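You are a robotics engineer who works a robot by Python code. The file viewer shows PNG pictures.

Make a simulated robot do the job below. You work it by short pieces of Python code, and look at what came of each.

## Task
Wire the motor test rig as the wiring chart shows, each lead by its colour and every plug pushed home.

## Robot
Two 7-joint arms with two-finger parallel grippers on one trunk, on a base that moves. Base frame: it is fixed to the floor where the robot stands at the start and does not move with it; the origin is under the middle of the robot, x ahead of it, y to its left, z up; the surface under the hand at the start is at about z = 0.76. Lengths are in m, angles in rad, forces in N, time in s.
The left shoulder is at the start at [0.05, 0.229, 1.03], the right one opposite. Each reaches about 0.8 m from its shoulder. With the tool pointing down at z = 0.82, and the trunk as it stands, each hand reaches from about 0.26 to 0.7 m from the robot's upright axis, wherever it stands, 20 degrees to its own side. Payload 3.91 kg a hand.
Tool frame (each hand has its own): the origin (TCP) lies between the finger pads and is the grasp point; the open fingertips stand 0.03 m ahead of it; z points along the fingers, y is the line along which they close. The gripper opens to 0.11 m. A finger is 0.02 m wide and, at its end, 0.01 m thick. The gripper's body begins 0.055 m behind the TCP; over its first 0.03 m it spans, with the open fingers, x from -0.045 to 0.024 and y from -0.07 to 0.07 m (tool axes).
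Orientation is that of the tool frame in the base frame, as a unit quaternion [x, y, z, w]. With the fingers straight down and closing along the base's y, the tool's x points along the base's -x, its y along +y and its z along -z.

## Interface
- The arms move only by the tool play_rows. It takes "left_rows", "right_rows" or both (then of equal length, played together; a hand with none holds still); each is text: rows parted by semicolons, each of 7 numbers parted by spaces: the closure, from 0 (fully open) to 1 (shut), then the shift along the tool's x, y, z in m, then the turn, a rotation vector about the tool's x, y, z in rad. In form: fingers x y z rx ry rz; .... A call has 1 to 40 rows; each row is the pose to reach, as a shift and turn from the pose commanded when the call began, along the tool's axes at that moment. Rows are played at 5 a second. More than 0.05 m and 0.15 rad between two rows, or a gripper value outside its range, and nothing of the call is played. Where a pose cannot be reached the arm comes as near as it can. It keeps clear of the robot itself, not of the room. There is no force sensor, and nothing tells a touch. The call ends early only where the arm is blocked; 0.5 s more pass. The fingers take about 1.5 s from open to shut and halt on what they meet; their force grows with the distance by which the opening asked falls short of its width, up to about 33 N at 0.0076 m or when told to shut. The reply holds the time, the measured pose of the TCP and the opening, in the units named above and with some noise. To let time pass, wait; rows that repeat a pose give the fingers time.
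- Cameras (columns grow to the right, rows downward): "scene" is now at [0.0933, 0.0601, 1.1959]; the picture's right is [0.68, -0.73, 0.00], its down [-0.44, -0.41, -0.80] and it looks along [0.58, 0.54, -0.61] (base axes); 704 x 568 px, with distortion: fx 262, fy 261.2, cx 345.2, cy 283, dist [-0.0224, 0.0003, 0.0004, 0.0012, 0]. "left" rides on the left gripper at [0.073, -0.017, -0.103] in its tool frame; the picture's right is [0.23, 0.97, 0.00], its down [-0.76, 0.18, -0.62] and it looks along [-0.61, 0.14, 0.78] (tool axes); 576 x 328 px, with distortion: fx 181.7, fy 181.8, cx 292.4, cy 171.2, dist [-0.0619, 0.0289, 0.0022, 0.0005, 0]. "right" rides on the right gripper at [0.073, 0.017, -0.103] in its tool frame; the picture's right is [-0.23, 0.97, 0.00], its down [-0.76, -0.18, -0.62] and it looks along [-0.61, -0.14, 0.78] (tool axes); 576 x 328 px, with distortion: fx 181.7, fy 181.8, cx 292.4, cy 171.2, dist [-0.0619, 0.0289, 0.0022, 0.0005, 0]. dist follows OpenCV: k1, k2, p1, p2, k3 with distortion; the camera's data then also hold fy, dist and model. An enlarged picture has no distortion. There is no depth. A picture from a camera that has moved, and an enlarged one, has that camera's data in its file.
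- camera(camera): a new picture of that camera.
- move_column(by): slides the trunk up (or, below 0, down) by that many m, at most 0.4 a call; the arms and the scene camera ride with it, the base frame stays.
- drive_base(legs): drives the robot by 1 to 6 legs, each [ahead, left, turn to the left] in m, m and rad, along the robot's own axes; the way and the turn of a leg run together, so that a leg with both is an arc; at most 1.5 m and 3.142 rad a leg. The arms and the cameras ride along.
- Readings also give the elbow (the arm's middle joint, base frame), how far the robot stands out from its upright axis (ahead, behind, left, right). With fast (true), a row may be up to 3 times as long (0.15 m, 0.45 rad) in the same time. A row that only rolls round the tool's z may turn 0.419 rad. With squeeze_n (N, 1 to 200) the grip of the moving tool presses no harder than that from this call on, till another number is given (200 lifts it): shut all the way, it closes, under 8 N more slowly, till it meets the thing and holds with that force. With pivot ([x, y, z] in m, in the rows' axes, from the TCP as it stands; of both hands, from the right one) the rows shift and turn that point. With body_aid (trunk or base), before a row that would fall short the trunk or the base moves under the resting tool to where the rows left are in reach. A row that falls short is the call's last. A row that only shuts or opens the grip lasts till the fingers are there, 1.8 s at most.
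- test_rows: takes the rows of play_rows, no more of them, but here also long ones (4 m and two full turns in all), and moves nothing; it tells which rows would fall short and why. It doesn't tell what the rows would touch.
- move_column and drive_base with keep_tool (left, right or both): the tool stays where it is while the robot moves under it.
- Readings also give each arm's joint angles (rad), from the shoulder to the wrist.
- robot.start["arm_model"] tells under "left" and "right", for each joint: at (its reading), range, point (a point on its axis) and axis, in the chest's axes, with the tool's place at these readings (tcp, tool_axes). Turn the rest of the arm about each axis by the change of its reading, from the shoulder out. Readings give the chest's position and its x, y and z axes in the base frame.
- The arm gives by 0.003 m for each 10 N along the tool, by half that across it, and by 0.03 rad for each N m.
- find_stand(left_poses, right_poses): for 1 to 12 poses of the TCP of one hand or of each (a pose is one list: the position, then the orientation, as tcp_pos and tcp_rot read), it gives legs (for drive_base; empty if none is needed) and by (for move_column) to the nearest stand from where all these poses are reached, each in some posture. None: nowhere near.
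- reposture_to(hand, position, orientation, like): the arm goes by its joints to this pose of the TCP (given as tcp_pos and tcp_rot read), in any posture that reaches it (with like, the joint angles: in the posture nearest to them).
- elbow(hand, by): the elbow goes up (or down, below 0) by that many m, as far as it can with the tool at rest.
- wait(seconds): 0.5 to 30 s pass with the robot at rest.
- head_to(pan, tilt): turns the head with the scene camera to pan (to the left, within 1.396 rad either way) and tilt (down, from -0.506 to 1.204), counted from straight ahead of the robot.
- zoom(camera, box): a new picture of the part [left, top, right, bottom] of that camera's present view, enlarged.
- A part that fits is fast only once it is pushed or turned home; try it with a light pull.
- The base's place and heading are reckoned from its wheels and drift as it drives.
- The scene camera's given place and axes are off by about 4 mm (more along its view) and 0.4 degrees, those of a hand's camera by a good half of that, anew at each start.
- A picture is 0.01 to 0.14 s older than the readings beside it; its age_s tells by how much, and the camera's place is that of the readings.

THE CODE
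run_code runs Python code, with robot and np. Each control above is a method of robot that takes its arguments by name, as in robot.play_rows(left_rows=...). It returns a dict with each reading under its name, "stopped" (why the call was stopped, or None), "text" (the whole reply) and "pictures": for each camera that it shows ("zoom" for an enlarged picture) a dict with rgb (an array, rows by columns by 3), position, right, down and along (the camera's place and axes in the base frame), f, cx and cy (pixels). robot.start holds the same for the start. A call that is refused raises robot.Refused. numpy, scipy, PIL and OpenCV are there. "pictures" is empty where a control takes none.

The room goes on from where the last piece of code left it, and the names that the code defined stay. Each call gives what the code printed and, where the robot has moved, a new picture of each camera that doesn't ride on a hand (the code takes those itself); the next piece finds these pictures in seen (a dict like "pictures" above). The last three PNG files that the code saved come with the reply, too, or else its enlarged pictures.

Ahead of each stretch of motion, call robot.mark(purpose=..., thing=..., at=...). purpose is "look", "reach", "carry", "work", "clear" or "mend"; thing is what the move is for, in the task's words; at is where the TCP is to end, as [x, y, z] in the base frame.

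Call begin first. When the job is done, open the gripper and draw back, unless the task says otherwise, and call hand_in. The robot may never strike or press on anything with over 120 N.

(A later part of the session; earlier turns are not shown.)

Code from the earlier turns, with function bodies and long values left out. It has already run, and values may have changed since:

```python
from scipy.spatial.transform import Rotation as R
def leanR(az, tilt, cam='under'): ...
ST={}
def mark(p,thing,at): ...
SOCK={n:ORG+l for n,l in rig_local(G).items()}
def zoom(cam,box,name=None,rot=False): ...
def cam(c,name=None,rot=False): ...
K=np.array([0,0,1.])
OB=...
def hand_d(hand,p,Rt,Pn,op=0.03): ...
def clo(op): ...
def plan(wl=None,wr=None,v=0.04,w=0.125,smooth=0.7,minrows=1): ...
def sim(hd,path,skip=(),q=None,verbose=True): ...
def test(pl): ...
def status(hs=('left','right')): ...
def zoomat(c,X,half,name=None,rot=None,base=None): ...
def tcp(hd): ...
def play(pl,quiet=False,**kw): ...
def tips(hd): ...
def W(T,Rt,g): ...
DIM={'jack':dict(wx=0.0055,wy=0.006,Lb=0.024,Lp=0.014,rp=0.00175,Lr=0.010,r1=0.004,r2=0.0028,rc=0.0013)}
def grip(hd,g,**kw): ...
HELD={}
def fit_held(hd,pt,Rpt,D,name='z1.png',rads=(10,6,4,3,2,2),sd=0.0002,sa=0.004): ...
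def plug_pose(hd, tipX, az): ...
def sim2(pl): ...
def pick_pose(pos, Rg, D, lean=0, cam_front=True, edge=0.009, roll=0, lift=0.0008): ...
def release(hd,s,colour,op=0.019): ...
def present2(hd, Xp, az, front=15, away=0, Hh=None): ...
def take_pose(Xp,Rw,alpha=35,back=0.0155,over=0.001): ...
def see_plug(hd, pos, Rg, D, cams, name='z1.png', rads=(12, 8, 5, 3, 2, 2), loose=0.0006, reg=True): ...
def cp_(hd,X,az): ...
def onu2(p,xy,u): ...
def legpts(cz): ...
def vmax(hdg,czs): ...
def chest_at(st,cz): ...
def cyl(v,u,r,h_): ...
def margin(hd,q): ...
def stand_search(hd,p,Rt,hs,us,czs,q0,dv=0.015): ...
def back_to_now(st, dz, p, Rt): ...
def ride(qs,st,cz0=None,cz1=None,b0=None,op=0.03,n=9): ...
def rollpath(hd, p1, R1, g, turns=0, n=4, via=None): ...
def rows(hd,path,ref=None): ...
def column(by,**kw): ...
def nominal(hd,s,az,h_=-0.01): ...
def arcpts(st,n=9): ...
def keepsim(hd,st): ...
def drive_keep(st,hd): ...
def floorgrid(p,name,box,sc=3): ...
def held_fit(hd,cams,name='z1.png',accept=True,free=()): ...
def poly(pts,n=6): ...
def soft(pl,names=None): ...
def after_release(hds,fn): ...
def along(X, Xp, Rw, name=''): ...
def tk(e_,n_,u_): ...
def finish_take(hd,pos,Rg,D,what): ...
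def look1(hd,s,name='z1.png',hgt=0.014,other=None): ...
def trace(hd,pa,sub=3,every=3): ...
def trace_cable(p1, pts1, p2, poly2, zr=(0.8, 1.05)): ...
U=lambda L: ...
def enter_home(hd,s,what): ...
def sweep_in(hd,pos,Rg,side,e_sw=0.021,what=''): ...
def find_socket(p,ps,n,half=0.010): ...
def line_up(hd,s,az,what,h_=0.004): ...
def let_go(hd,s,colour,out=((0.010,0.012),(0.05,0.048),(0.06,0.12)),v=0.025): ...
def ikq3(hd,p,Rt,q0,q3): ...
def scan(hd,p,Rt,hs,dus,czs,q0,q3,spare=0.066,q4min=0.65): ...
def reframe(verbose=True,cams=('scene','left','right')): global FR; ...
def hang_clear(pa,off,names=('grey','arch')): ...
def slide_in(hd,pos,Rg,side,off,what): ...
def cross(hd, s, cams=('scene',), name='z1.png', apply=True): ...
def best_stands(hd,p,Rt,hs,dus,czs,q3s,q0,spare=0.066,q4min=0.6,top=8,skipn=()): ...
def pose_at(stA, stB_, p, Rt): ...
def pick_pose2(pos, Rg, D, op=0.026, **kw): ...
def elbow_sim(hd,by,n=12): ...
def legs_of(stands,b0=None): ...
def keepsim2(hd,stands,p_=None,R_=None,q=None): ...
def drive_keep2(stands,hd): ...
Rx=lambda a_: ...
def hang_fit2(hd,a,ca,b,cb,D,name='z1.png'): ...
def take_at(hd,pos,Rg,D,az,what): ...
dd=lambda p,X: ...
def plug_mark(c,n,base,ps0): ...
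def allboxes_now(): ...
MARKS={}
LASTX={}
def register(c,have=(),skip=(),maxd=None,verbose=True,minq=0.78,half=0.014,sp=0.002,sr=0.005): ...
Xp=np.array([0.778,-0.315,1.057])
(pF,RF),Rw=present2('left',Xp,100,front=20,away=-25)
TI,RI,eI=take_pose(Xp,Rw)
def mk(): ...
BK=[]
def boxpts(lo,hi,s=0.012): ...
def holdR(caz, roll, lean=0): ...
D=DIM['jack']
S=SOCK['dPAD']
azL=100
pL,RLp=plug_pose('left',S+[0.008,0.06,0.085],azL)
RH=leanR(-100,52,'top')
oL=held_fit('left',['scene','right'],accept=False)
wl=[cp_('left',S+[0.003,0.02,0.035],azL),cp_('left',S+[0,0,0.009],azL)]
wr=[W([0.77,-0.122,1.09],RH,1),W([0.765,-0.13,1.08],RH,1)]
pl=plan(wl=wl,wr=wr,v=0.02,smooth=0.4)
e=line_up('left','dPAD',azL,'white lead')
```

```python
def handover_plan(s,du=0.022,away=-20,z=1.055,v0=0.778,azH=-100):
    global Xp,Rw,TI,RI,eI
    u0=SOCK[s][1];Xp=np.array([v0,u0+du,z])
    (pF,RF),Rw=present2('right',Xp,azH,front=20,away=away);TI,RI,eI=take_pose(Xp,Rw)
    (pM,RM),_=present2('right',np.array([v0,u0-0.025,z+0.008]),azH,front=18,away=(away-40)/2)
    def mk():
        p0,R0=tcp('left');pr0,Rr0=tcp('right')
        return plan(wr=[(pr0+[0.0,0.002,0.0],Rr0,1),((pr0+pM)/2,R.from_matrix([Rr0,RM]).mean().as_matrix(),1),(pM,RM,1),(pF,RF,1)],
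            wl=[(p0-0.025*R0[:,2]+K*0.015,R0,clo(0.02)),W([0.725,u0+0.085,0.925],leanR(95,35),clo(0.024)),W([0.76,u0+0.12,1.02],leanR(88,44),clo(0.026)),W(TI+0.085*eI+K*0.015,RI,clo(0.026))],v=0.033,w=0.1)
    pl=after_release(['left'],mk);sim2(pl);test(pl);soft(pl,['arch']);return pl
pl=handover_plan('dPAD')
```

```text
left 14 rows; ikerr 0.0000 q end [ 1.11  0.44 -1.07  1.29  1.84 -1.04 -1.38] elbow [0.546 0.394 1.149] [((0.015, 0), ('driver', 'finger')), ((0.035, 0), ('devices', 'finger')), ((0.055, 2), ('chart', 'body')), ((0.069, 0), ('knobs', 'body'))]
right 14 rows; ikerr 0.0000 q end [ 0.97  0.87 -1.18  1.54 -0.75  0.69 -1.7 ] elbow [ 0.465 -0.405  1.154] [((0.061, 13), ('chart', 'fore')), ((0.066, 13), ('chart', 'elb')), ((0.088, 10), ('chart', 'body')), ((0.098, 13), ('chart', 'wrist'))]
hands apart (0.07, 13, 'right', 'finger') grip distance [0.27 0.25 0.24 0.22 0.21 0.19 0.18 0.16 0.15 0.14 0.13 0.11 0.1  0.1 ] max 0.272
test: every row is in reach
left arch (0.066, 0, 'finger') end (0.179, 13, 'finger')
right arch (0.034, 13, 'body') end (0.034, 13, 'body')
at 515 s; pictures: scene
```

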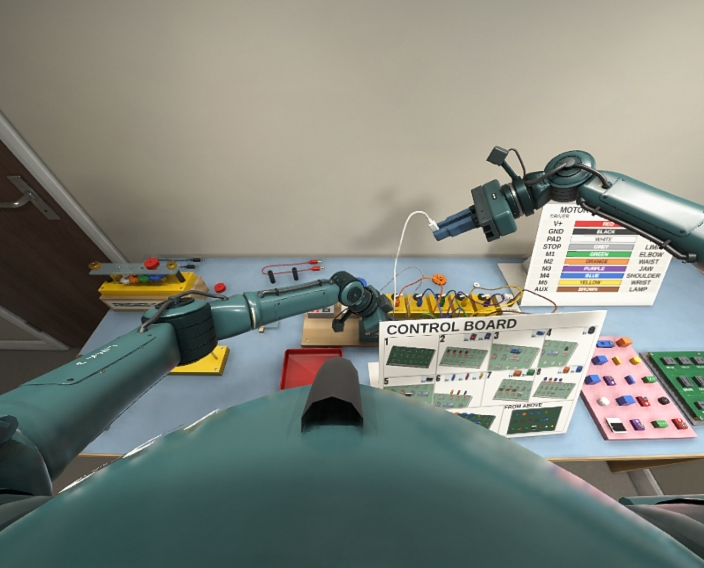

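```python
mark('clear','white lead plug in the driver PAD socket',[0.725,0.025,0.95]);release('left','dPAD','white');HELD.pop('left')
mark('reach','white lead, plug in the right hand',pl['left'][-1][0]);play(pl);status()
c=zoomat('scene',Xp-K*0.03,80,'z1.png');zl_=zoomat('left',Xp+np.array([-0.01,0.01,-0.01]),110,'z2.png');zr_=zoomat('right',Xp+np.array([-0.01,0.02,0.0]),110,'z3.png')
```

```text
left end err mm [-0.1  0.2  0.5] cam [-0.4 -0.2 -0.1] deg [-0.02  0.14  0.09]
right end err mm [1.  0.5 0.5] cam [-1.9  0.6 -0.6] deg [-0.09 -0.18 -0.07]
left tips [0.7969 0.0305 1.0582] open 0.0261 q [ 1.11  0.44 -1.08  1.29  1.84 -1.04 -1.37] elbow [0.549 0.397 1.149] [(0.165, 'wall', 'body'), (0.181, 'chart', 'body')]
right tips [ 0.7797 -0.0481  1.0516] open 0.0111 q [ 0.96  0.87 -1.16  1.54 -0.76  0.7  -1.7 ] elbow [ 0.467 -0.404  1.153] [(0.06, 'chart', 'fore'), (0.065, 'chart', 'elb')]
t 519.4 chest [0.2346 0.0483 1.2685]
at 519 s; pictures: scene, z1.png, z2.png, z3.png
```

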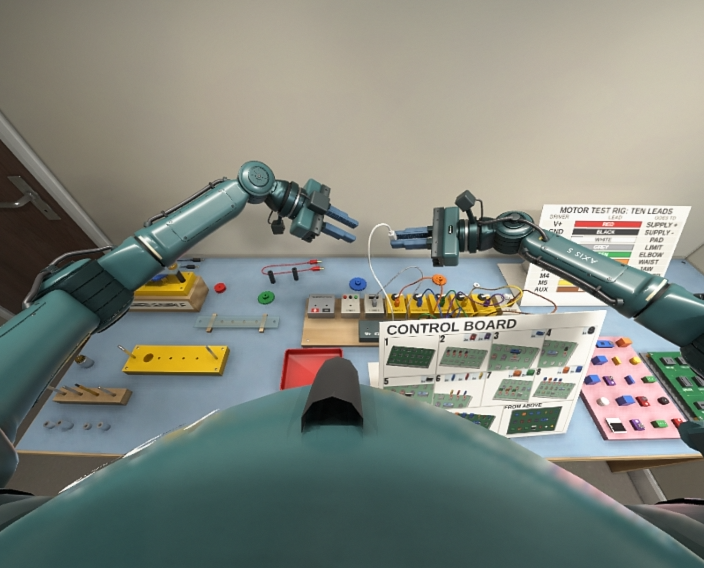

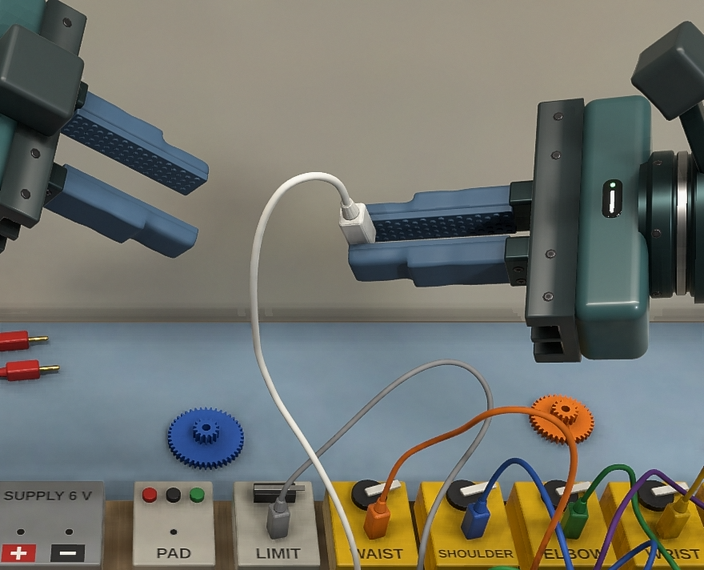

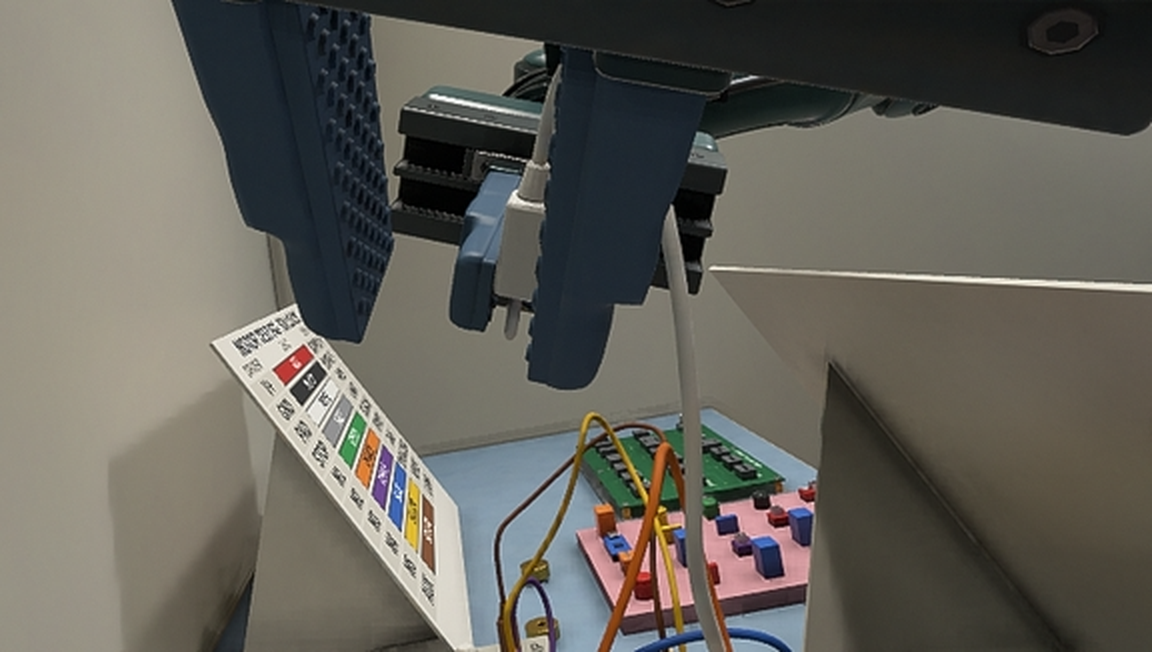

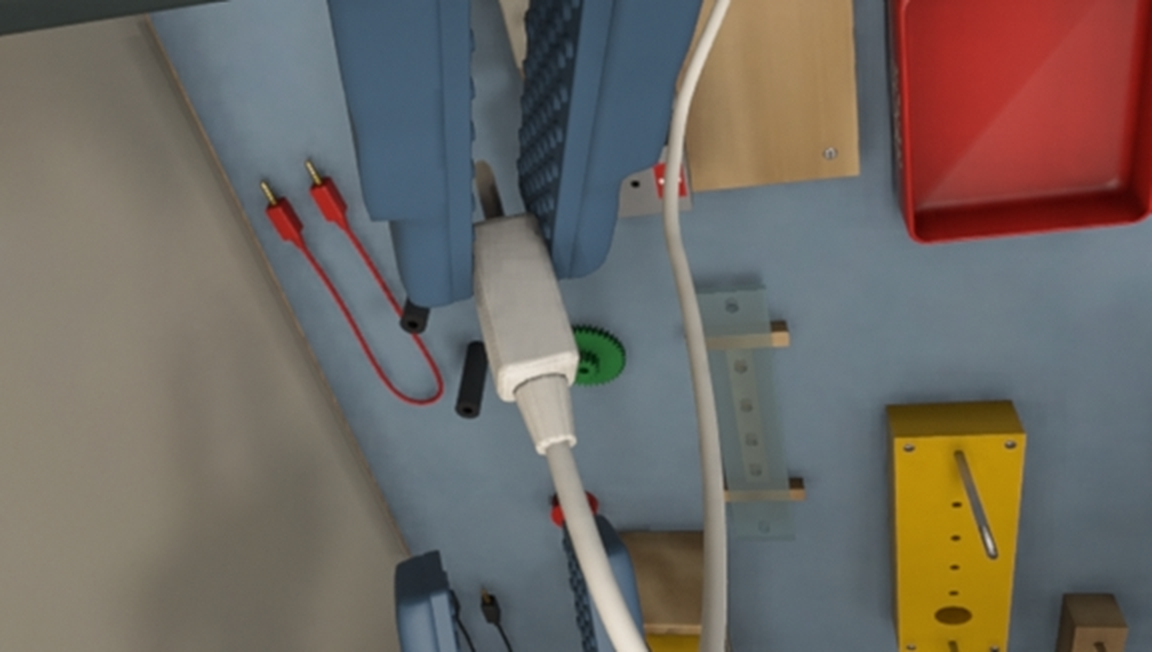

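```python
def local(X,Xp,Rw):
    e=-Rw[:,0];up=-Rw[:,2];n=np.cross(up,e);n=n if n[0]<0 else -n
    return ((X[:,:3]-Xp)@np.stack([e,n,up],1)*1000).round(0)
sc=[(348,200),(338,183),(318,176),(290,185),(268,212),(257,255),(254,310),(262,365),(290,420),(322,470)]
X=trace_cable(zr_,U([(556,450),(585,530),(625,640),(712,640),(714,520),(705,390),(685,280),(672,200),(685,100),(720,10)]),c,sc,zr=(0.93,1.15));print(np.c_[local(X,Xp,Rw),X[:,3].round(1)])
X=trace_cable(zl_,U([(545,130),(555,80),(670,220),(683,310),(695,450),(703,580)]),c,sc,zr=(0.93,1.15));print(np.c_[local(X,Xp,Rw),X[:,3].round(1)])
pos,Rg=see_plug('left',Xp,Rw,D,['scene'],name='z3.png');print((pos-Xp)*1000)
```

```text
[[ -3.    2.   36.    0.8]
 [ -2.    3.   46.    0.8]
 [ 20.    8.   57.    0.5]
 [ -7.   13.   62.    0.4]
 [ 36.   30.   42.    1.6]
 [ 43.   39.   18.    1.1]
 [ 49.   46.   -8.    1.7]
 [ 53.   52.  -30.    2. ]
 [ 48.   63.  -53.    2.4]
 [ 38.   78.  -72.    0.8]]
[[ 24.    1.   48.    0.4]
 [  6.    1.   55.    0.9]
 [ 37.   30.   37.    2.3]
 [ 43.   36.   21.    1.5]
 [ 50.   43.   -5.    1.2]
 [ 54.   50.  -32.    1. ]]
left no sockets
left not registered
seen - expected mm [ 0.9 -2.  -1.9] turn [-0.5  0.1  0.3] support [0.74, 0.87]
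[ 1.3269 -1.7386 -1.8885]
at 519 s; pictures: z3.png
```

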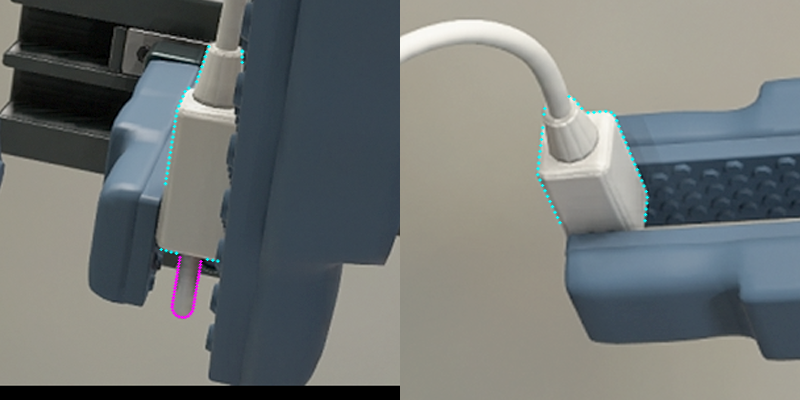

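```python
slide_in('left',pos,Rg,-1,0.018,'white lead, plug in the right hand')
c=zoomat('scene',Xp,60,'z1.png');zl_=zoomat('left',Xp+np.array([-0.005,0.005,0.0]),100,'z2.png')
```

```text
left 7 rows; ikerr 0.0000 q end [ 1.13  0.34 -1.14  1.34  1.75 -0.94 -1.22] elbow [0.558 0.364 1.15 ] [((0.144, 6), ('chart', 'body')), ((0.16, 2), ('wall', 'body')), ((0.162, 6), ('chart', 'finger')), ((0.187, 2), ('wall', 'wrist'))]
hands apart (0.009, 6, 'left', 'finger') grip distance [0.09 0.08 0.07 0.06 0.04 0.04 0.03] max 0.094
test: every row is in reach
left end err mm [-1.   0.1 -0.3] cam [ 0.9 -1.4 -0.2] deg [ 0.07  0.07 -0.09]
at 521 s; pictures: scene, z1.png, z2.png
```

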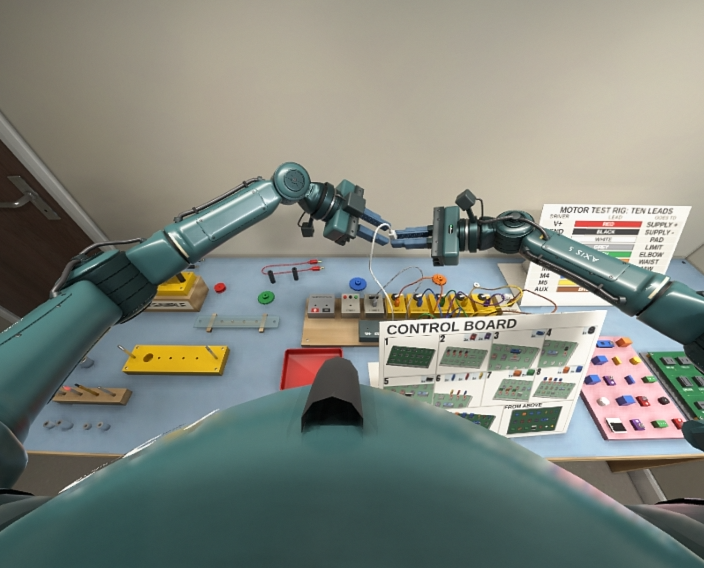

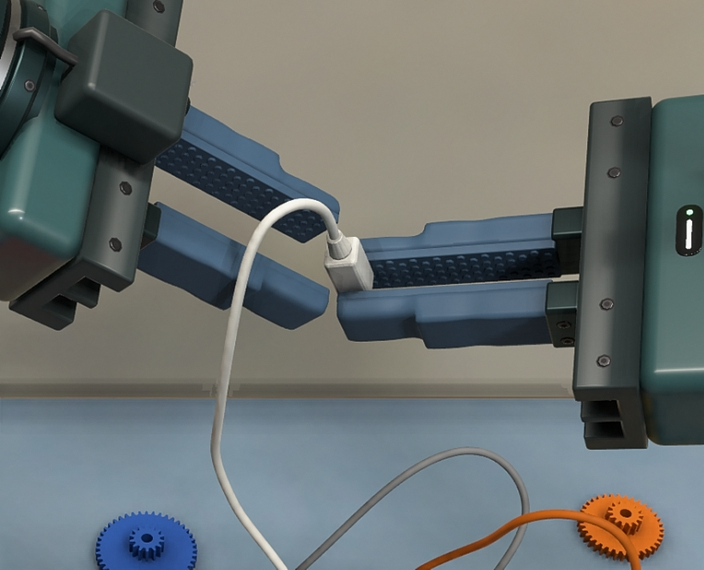

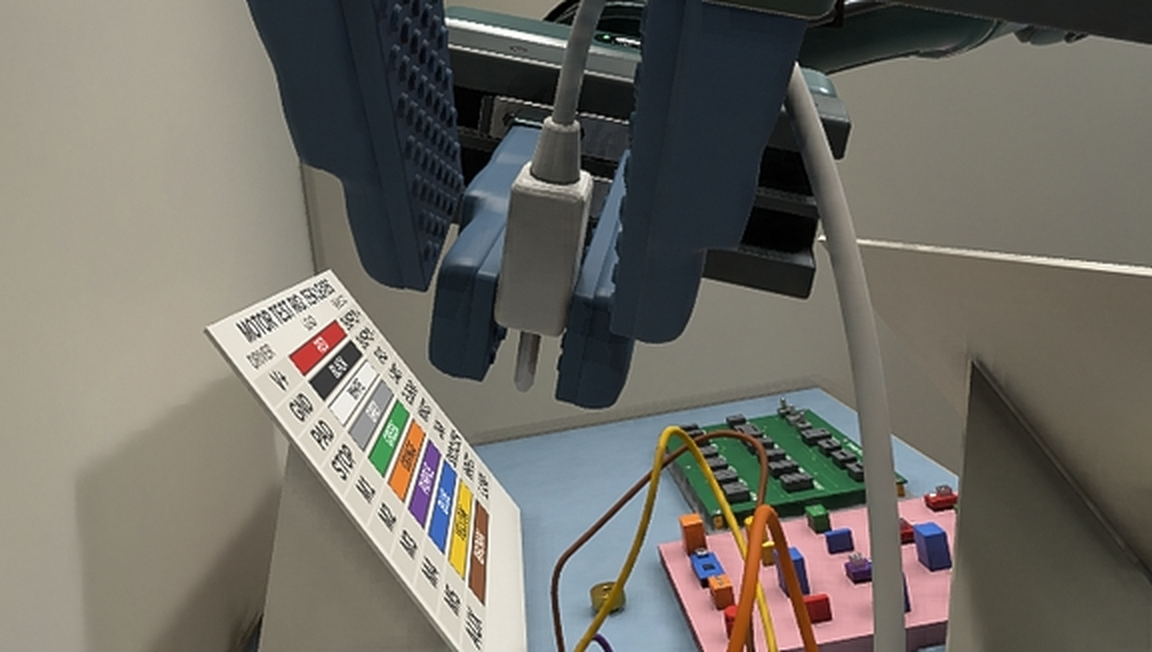

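```python
pos,Rg,pt,Rpt=finish_take('left',pos,Rg,D,'white lead, plug in the right hand')
if 0.0103<ST['left_opening']<0.0118:
    mark('clear','white lead, right hand lets go',tcp('right')[0]);grip('right',clo(0.026));HELD.pop('right')
    fit_held('left',pt,Rpt,D,'z3.png')
```

```text
expected [ 2.2  0.  52.3] seen [ 0.6  0.  51.3] support 0.72
left end err mm [-0.5  1.   0.6] cam [-1.1  0.9 -0.1] deg [-0.47  0.14  0.22]
expected [ 9.7  0.  42.1] seen [10.2  0.5 42.1] support 0.68
gripped 0.0111 0.0108
left held: front [10.25 -0.09 42.13] alpha 34.8 side -0.5 support 0.62 open 0.0108
at 524 s; pictures: scene, z1.png, z2.png, z3.png
```

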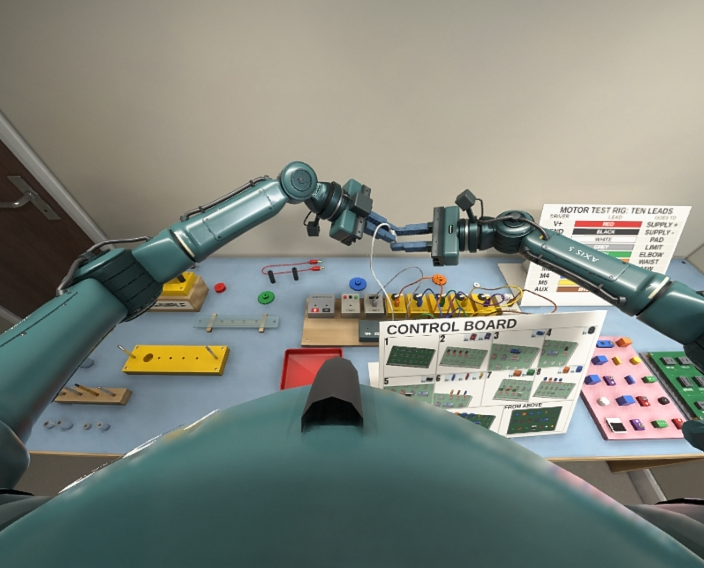

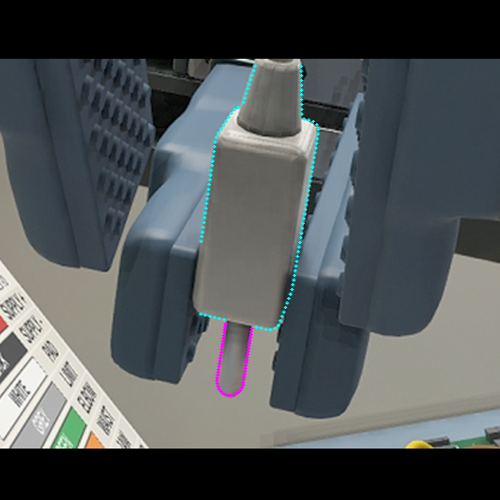

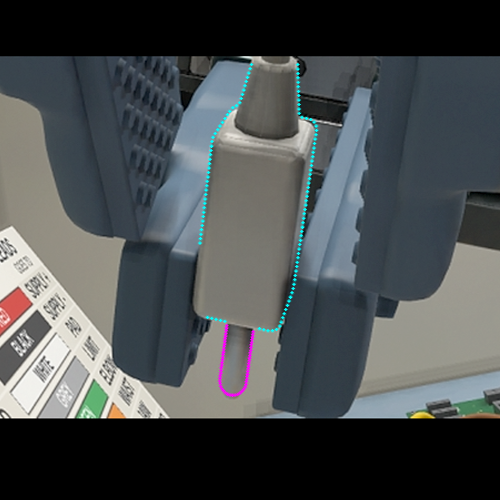

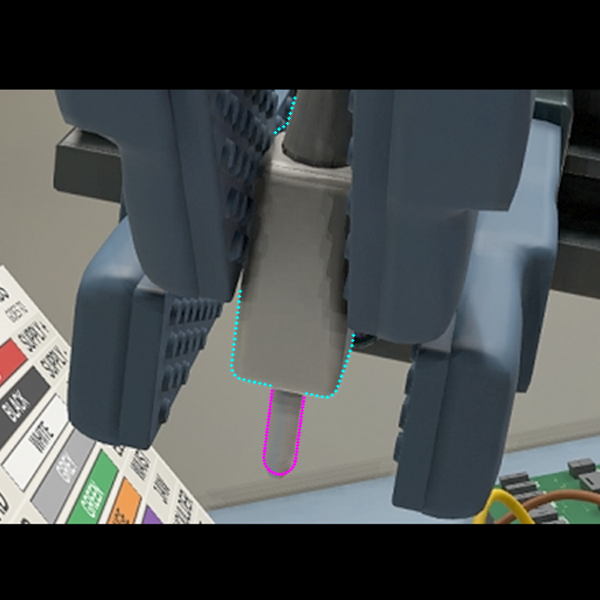

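```python
def to_device(s,azL,what,h_=0.07,off=(0,0),Rend=None):
    pl0,Rl0=tcp('left');pr0,Rr0=tcp('right');S_=SOCK[s];u0=tips('right')[1]
    pL,RLp=plug_pose('left',S_+[off[0],off[1],h_],azL)
    wr=[(pr0-0.04*Rr0[:,2]+K*0.008,Rr0,clo(0.026)),W([0.775,u0-0.07,1.09],leanR(-100,58,'top'),clo(0.026)),W([0.78,u0-0.07,1.11],leanR(-100,42,'top'),clo(0.026))]
    wl=[(pl0+[0,0.004,0],Rl0,1),(pl0*0.5+pL*0.5+[0,0.01,0.02],R.from_matrix([Rl0,RLp]).mean().as_matrix(),1),(pL,RLp,1)]
    pl=plan(wl=wl,wr=wr,v=0.035);sim2(pl);test(pl);soft(pl,['arch']);sim('left',pl['left']+[plug_pose('left',S_-K*0.014,azL)+(1,)])
    return pl,pL
azL=104;S=SOCK['PAD'];pl,pL=to_device('PAD',azL,'white lead')
mark('carry','white lead to PAD',pL);play(pl);status()
oL=held_fit('left',['scene','right'],accept=False)
l=cam('left','z2.png',True);c=zoomat('scene',[0.76,0.0,0.88],70,'z3.png')
```

```text
left 10 rows; ikerr 0.0000 q end [ 1.09  0.36 -1.39  1.23  1.46 -0.89 -0.59] elbow [0.548 0.369 1.133] [((0.079, 9), ('knobs', 'finger')), ((0.094, 9), ('devices', 'finger')), ((0.102, 9), ('driver', 'finger')), ((0.123, 6), ('chart', 'body'))]
right 10 rows; ikerr 0.0000 q end [ 1.49  0.9  -1.44  1.48 -1.06  1.15 -0.92] elbow [ 0.493 -0.41   1.254] [((0.066, 0), ('chart', 'fore')), ((0.072, 0), ('chart', 'elb')), ((0.084, 1), ('chart', 'body')), ((0.099, 0), ('chart', 'wrist'))]
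hands apart (0.005, 0, 'left', 'finger') grip distance [0.03 0.05 0.07 0.1  0.13 0.16 0.2  0.23 0.26 0.27] max 0.267
test: every row is in reach
left arch (0.122, 0, 'finger') end (0.132, 9, 'finger')
right arch (0.04, 0, 'body') end (0.12, 9, 'finger')
left 11 rows; ikerr 0.0000 q end [ 0.96  0.25 -1.39  0.98  1.5  -0.78 -0.81] elbow [0.536 0.337 1.096] [((-0.0, 10), ('knobs', 'finger')), ((0.01, 10), ('devices', 'finger')), ((0.041, 10), ('driver', 'finger')), ((0.063, 10), ('devices', 'cam'))]
left end err mm [-0.6 -0.4  0.4] cam [-1.4 -0.3 -0.3] deg [-0.02 -0.09 -0.14]
right end err mm [0.7 0.9 0.3] cam [-1.4  0.2  2.4] deg [0.11 0.05 0.17]
left tips [0.7873 0.0346 0.8998] open 0.0108 q [ 1.08  0.36 -1.38  1.24  1.45 -0.89 -0.6 ] elbow [0.546 0.37  1.134] [(0.078, 'knobs', 'finger'), (0.093, 'devices', 'finger')]
right tips [ 0.78   -0.1181  1.11  ] open 0.0259 q [ 1.48  0.9  -1.42  1.48 -1.07  1.16 -0.92] elbow [ 0.494 -0.406  1.254] [(0.153, 'chart', 'body'), (0.175, 'chart', 'elb')]
t 526.5 chest [0.2343 0.0488 1.2683]
left reg shift mm [ 0.3 -0.6 -0.5] deg [-0.   -0.02  0.03] V+(0.87,0.0px) PAD(0.97,0.0px)
scene reg shift mm [ 0.6  0.1 -0.4] deg [ 0.01 -0.01 -0.02] V+(0.95,0.1px) S+(0.93,0.0px) S-(0.92,0.0px) PAD(0.98,0.1px)
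right reg shift mm [ 0.8 -0.9 -0.4] deg [-0.17 -0.14 -0.06] PAD(0.95,0.0px)
left in tool [10.31 -0.04 42.24] was [10.25 -0.09 42.13] alpha 35.0 axis [ 0.01   0.003 -1.   ] support [0.66, 0.77]
at 527 s; pictures: scene, z1.png, z2.png, z3.png
```

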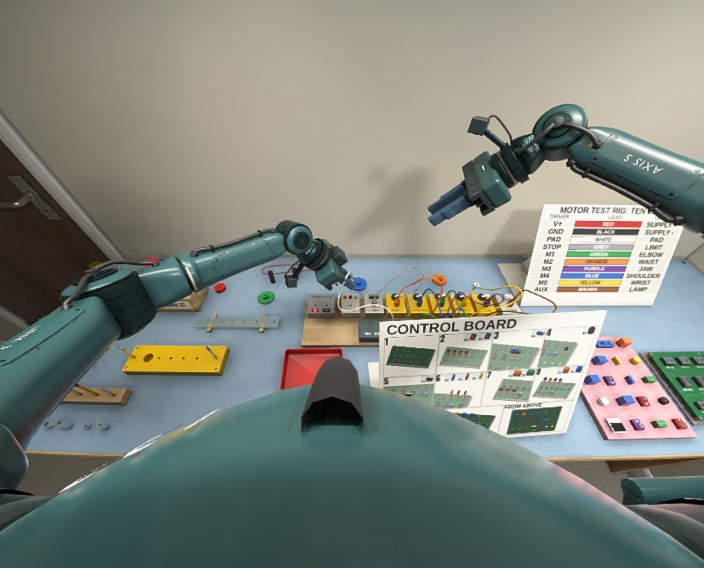

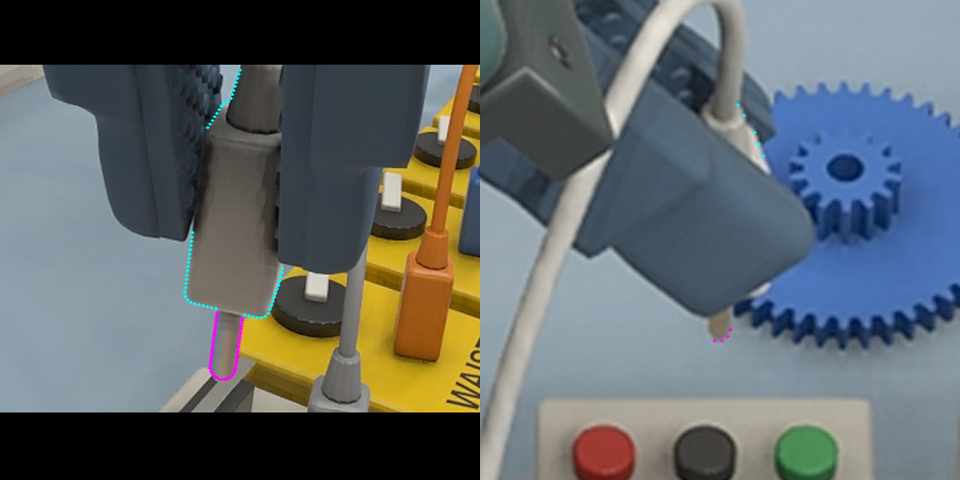

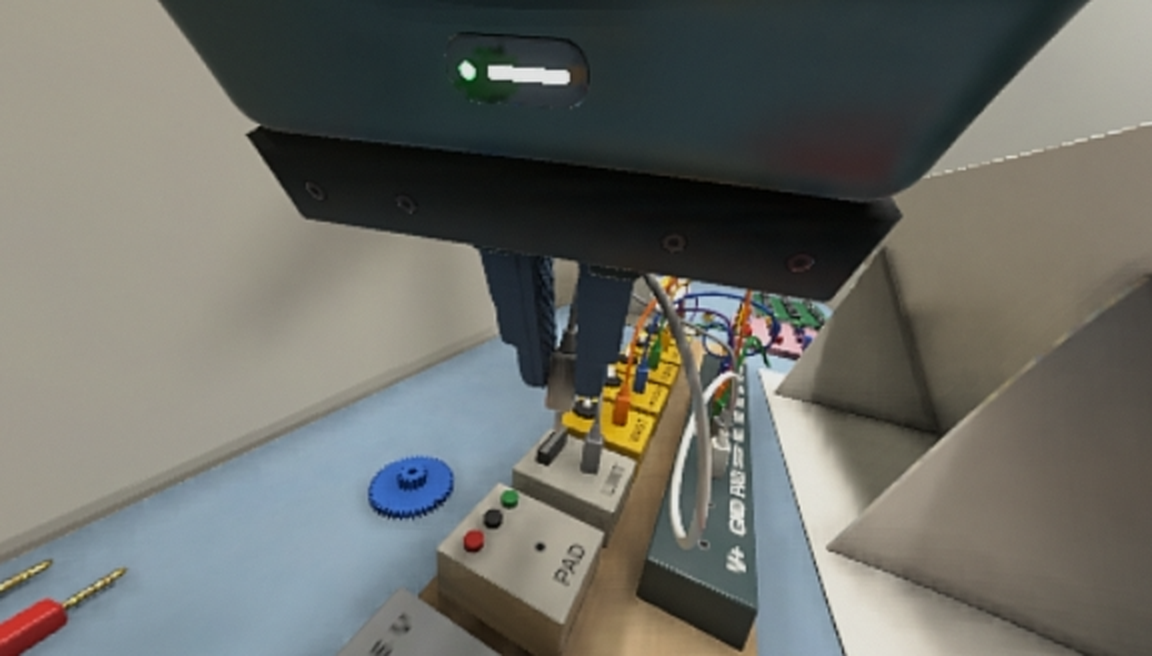

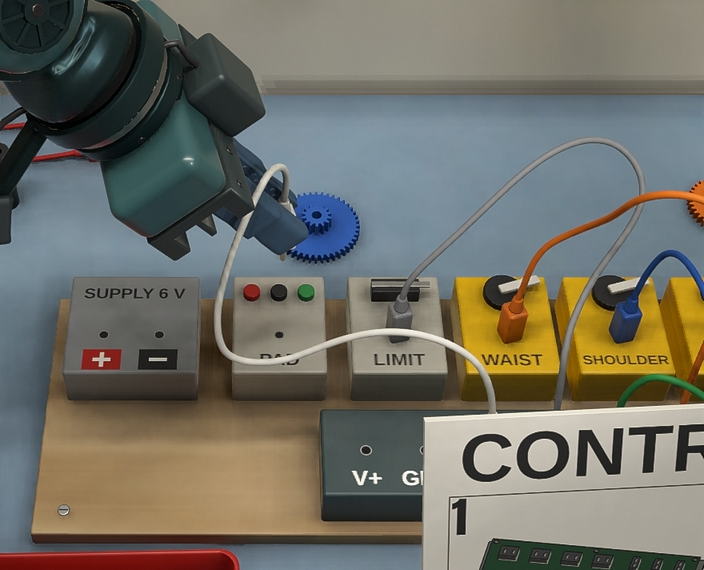

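```python
HELD['left'].update(pos=oL[1],R=oL[2]);OTHER='right'
wl=[cp_('left',S+[0.0,0,0.03],azL),cp_('left',S+[0,0,0.009],azL)]
pl=plan(wl=wl,v=0.016,smooth=0.3);test(pl)
mark('carry','white lead to PAD',wl[-1][0]);play(pl)
MARKS['left']=['LIMIT','WAIST'];LASTX.pop('left',None);register('left')
e=look1('left','PAD',hgt=0.02)
l=cam('left','z2.png',True);c=zoomat('scene',[0.76,0.03,0.84],60,'z3.png')
```

```text
test: every row is in reach
left end err mm [0.4 0.3 1. ] cam [-0.3 -1.1  1. ] deg [ 0.2  -0.16  0.02]
left reg shift mm [ 0.3 -0.2 -0.8] deg [-0.02  0.    0.02] S-(0.90,0.0px) PAD(0.96,0.2px) LIMIT(0.87,3.0px) WAIST(0.87,0.5px)
right no sockets
left PAD tip-socket mm [ 0.5   0.49 10.76] axis [-0.001  0.009 -1.   ] by ['S-', 'LIMIT', 'WAIST']
at 528 s; pictures: scene, z1.png, z2.png, z3.png
```

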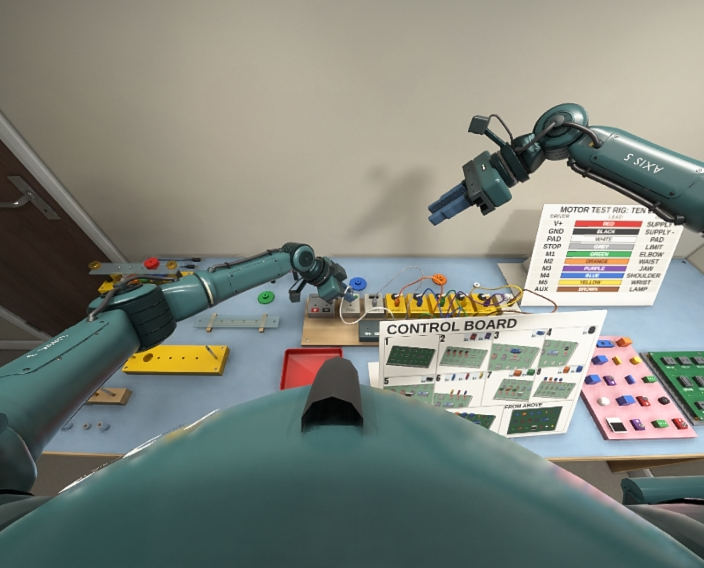

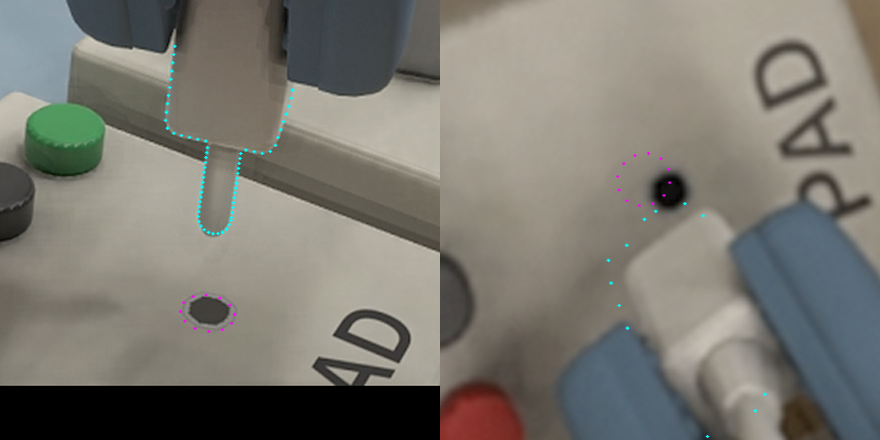

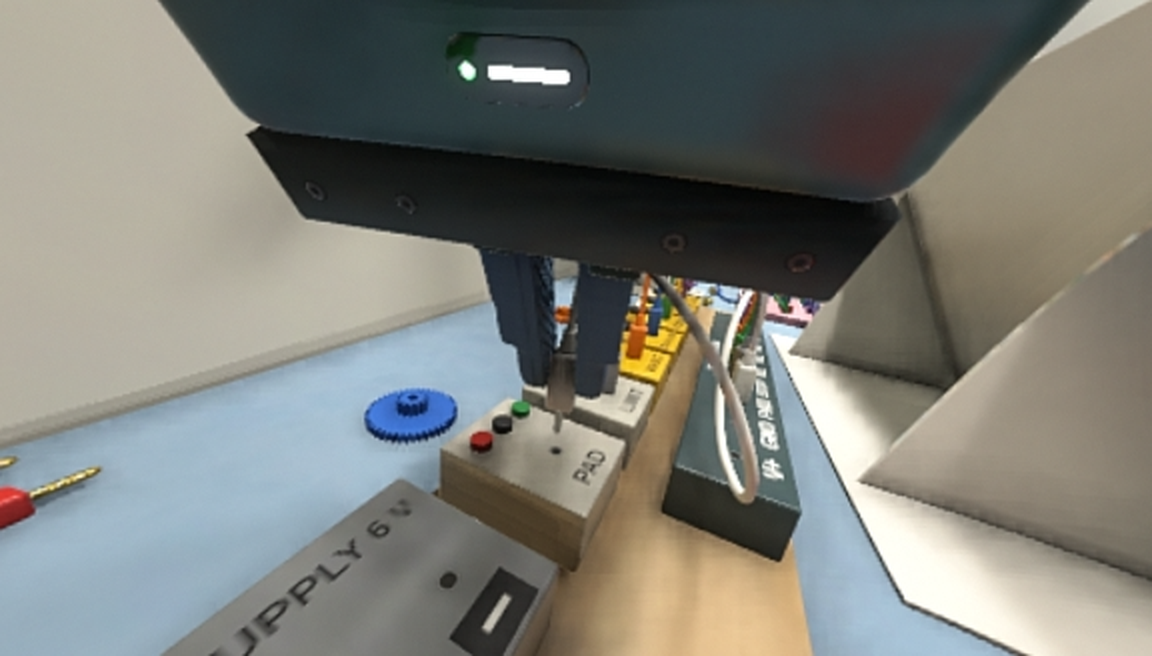

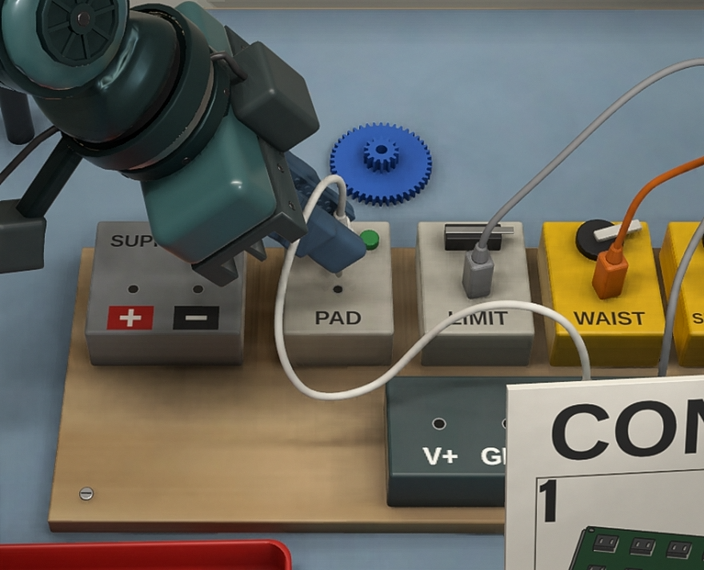

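```python
MARKS['left']=['WAIST','dPAD'];OTHER='scene'
e=line_up('left','PAD',azL,'white lead')
if np.linalg.norm(e[:2])<0.0016 and 0.002<e[2]<0.006: print(enter_home('left','PAD','white lead'))
status(['left'])
```

```text
left PAD tip-socket mm [-0.05 -0.24  4.12] axis [-0.002 -0.004 -1.   ] by ['S-', 'WAIST', 'dPAD']
with the socket itself [-0.16 -0.12  4.3 ]
left PAD tip-socket mm [-0.16  0.22 -5.3 ] axis [-0.001 -0.006 -1.   ] by ['S-', 'WAIST', 'dPAD']
left give mm [-0.8  0.2  7.6]
left PAD tip-socket mm [  0.07   0.16 -13.66] axis [ 0.01 -0.01 -1.  ] by ['S+', 'S-', 'WAIST', 'dPAD']
left give mm [-0.8 -0.1 -0.9]
left PAD tip-socket mm [ -0.05   0.24 -13.6 ] axis [ 0.007 -0.004 -1.   ] by ['S+', 'S-', 'WAIST', 'dPAD']
pressed depth 13.66, after the pull 13.60, pin 13.7
-9.760287897260175e-05
left tips [0.7872 0.036  0.8174] open 0.0107 q [ 0.96  0.26 -1.38  0.99  1.51 -0.79 -0.82] elbow [0.536 0.338 1.095] [(0.001, 'knobs', 'finger'), (0.011, 'devices', 'finger')]
t 532.4 chest [0.2348 0.0497 1.2668]
at 532 s; pictures: scene, z1.png, z2.png, z3.png
```

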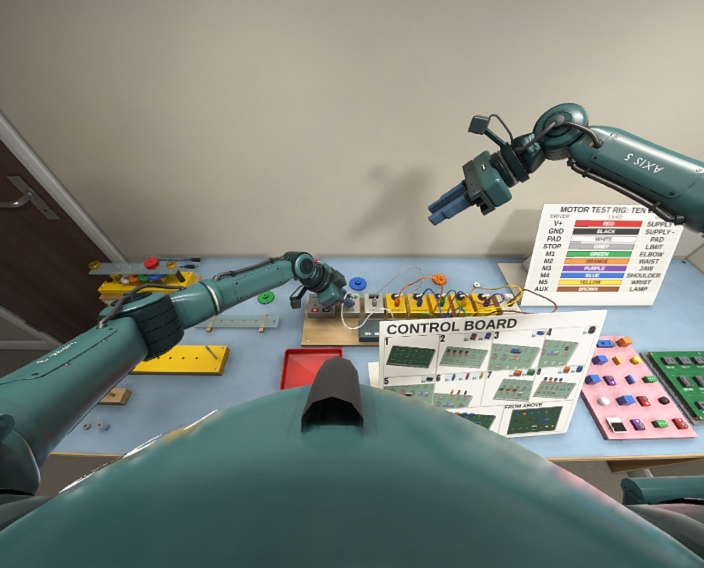

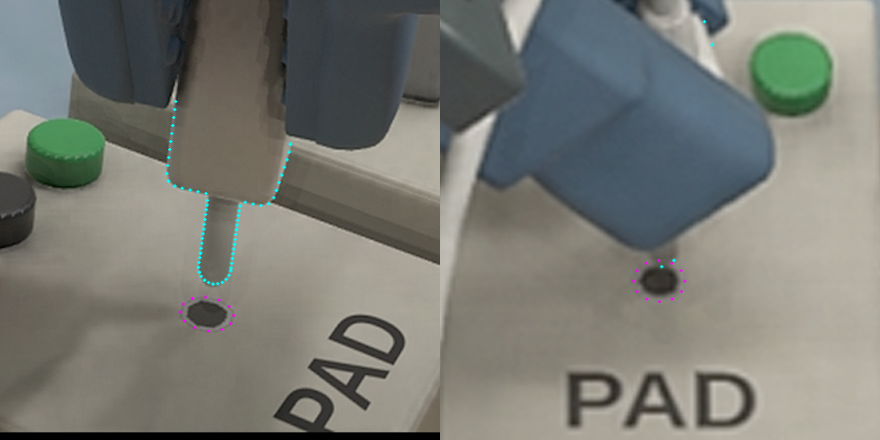

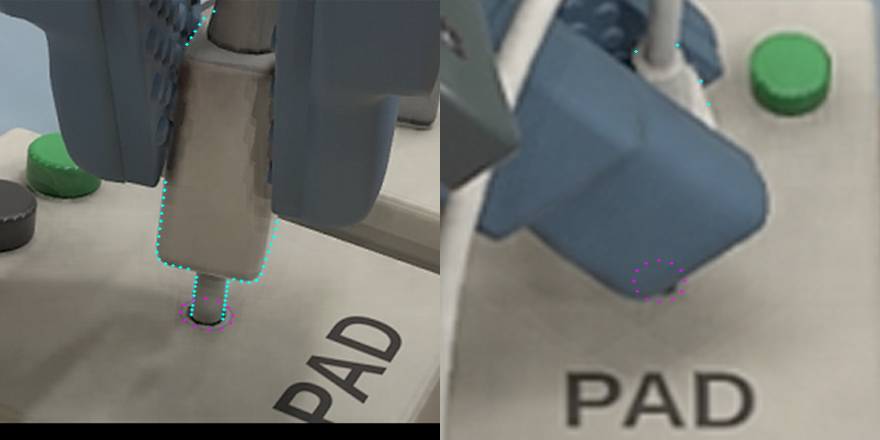

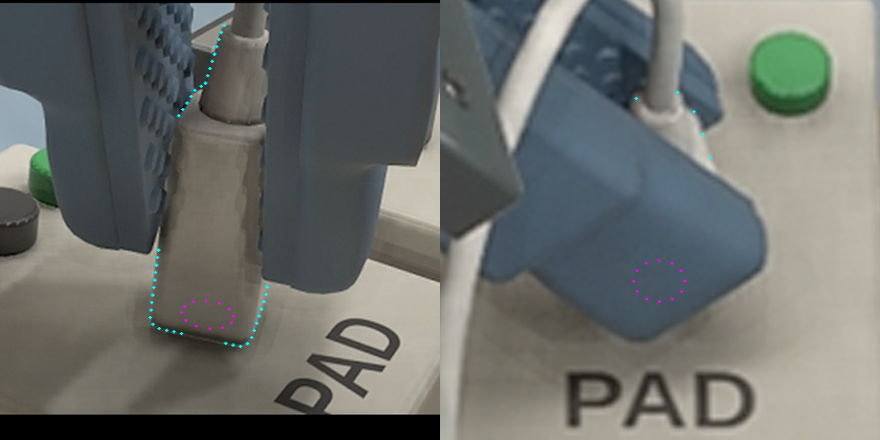

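```python
let_go('left','PAD','white',out=((0.012,0.011),(0.06,0.04),(0.085,0.12)))
MARKS['left']=[];OTHER=None
c=zoomat('scene',[0.76,0.02,0.84],60,'z1.png');l=cam('left','z2.png',True);rw=zoomat('right',[0.74,0.0,0.84],90,'z3.png');lw=l
register('scene',have=[c],verbose=False);register('right',have=[rw],verbose=False);register('left',have=[lw],verbose=False);cw=c
D=DIM['ban'];pos,Rg=BK[0]
zc=zoom('scene',[624,200,704,265]);register('scene',have=[zc],verbose=False)
for kw,vc in ((dict(cam_front=False,lean=0,roll=3),0.962),(dict(cam_front=True,lean=0,roll=3),0.962)):
    T,Rt=pick_pose(pos,Rg,D,**kw);T[0]=vc;print(kw,Rt[:,2].round(2),sorted((round(float(v),3),n,k) for n in('wall','sample') for k,v in hand_d('right',T-0.03*Rt[:,2],Rt,OB[n],0.045).items())[:3])
    o=best_stands('right',T-0.03*Rt[:,2],Rt,(50,65,80,90),(-0.1,0,0.1),(1.06,1.1,1.14),(-1.6,),[1.2,1.3,-1.7,0.8,-1.8,1.0,-1.0 if not kw['cam_front'] else 2.0],top=6)
```

```text
left 9 rows; ikerr 0.0000 q end [ 1.09  0.63 -1.33  1.48  1.54 -0.96 -0.63] elbow [0.518 0.446 1.149] [((0.001, 0), ('knobs', 'finger')), ((0.015, 0), ('devices', 'finger')), ((0.042, 0), ('driver', 'finger')), ((0.068, 0), ('devices', 'cam'))]
left end err mm [ 0.2 -0.3  1. ] cam [-0.4 -0.8  0.5] deg [ 0.15 -0.34 -0.08]
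{'cam_front': False, 'lean': 0, 'roll': 3} [ 0.05 -0.   -1.  ] [(0.002, 'wall', 'body'), (0.012, 'sample', 'body'), (0.023, 'wall', 'cam')]
(90, array([0.137, 0.531]), 0, 1.06, array([ 0.07,  1.76, -1.6 ,  0.66, -0.05,  1.05, -1.54]), [(0.035, 'wall', 'fore'), (0.045, 'sample', 'fore')], (0.596, 'grey'), np.float64(0.063))
(80, array([0.127, 0.571]), 0, 1.06, array([ 0.95,  1.65, -1.6 ,  0.61, -1.01,  1.21, -1.29]), [(0.034, 'sample', 'fore'), (0.035, 'wall', 'fore')], (0.542, 'grey'), np.float64(0.058))
{'cam_front': True, 'lean': 0, 'roll': 3} [ 0.05 -0.   -1.  ] [(0.002, 'wall', 'body'), (0.012, 'sample', 'body'), (0.025, 'wall', 'wrist')]
(90, array([0.137, 0.531]), 0, 1.06, array([ 0.07,  1.76, -1.6 ,  0.66, -0.05,  1.05,  1.6 ]), [(0.035, 'wall', 'fore'), (0.045, 'sample', 'fore')], (0.596, 'grey'), np.float64(0.063))
(80, array([0.127, 0.571]), 0, 1.06, array([ 0.95,  1.65, -1.6 ,  0.61, -1.01,  1.21,  1.85]), [(0.034, 'sample', 'fore'), (0.035, 'wall', 'fore')], (0.542, 'grey'), np.float64(0.058))
at 535 s; pictures: scene, z1.png, z2.png, z3.png
```

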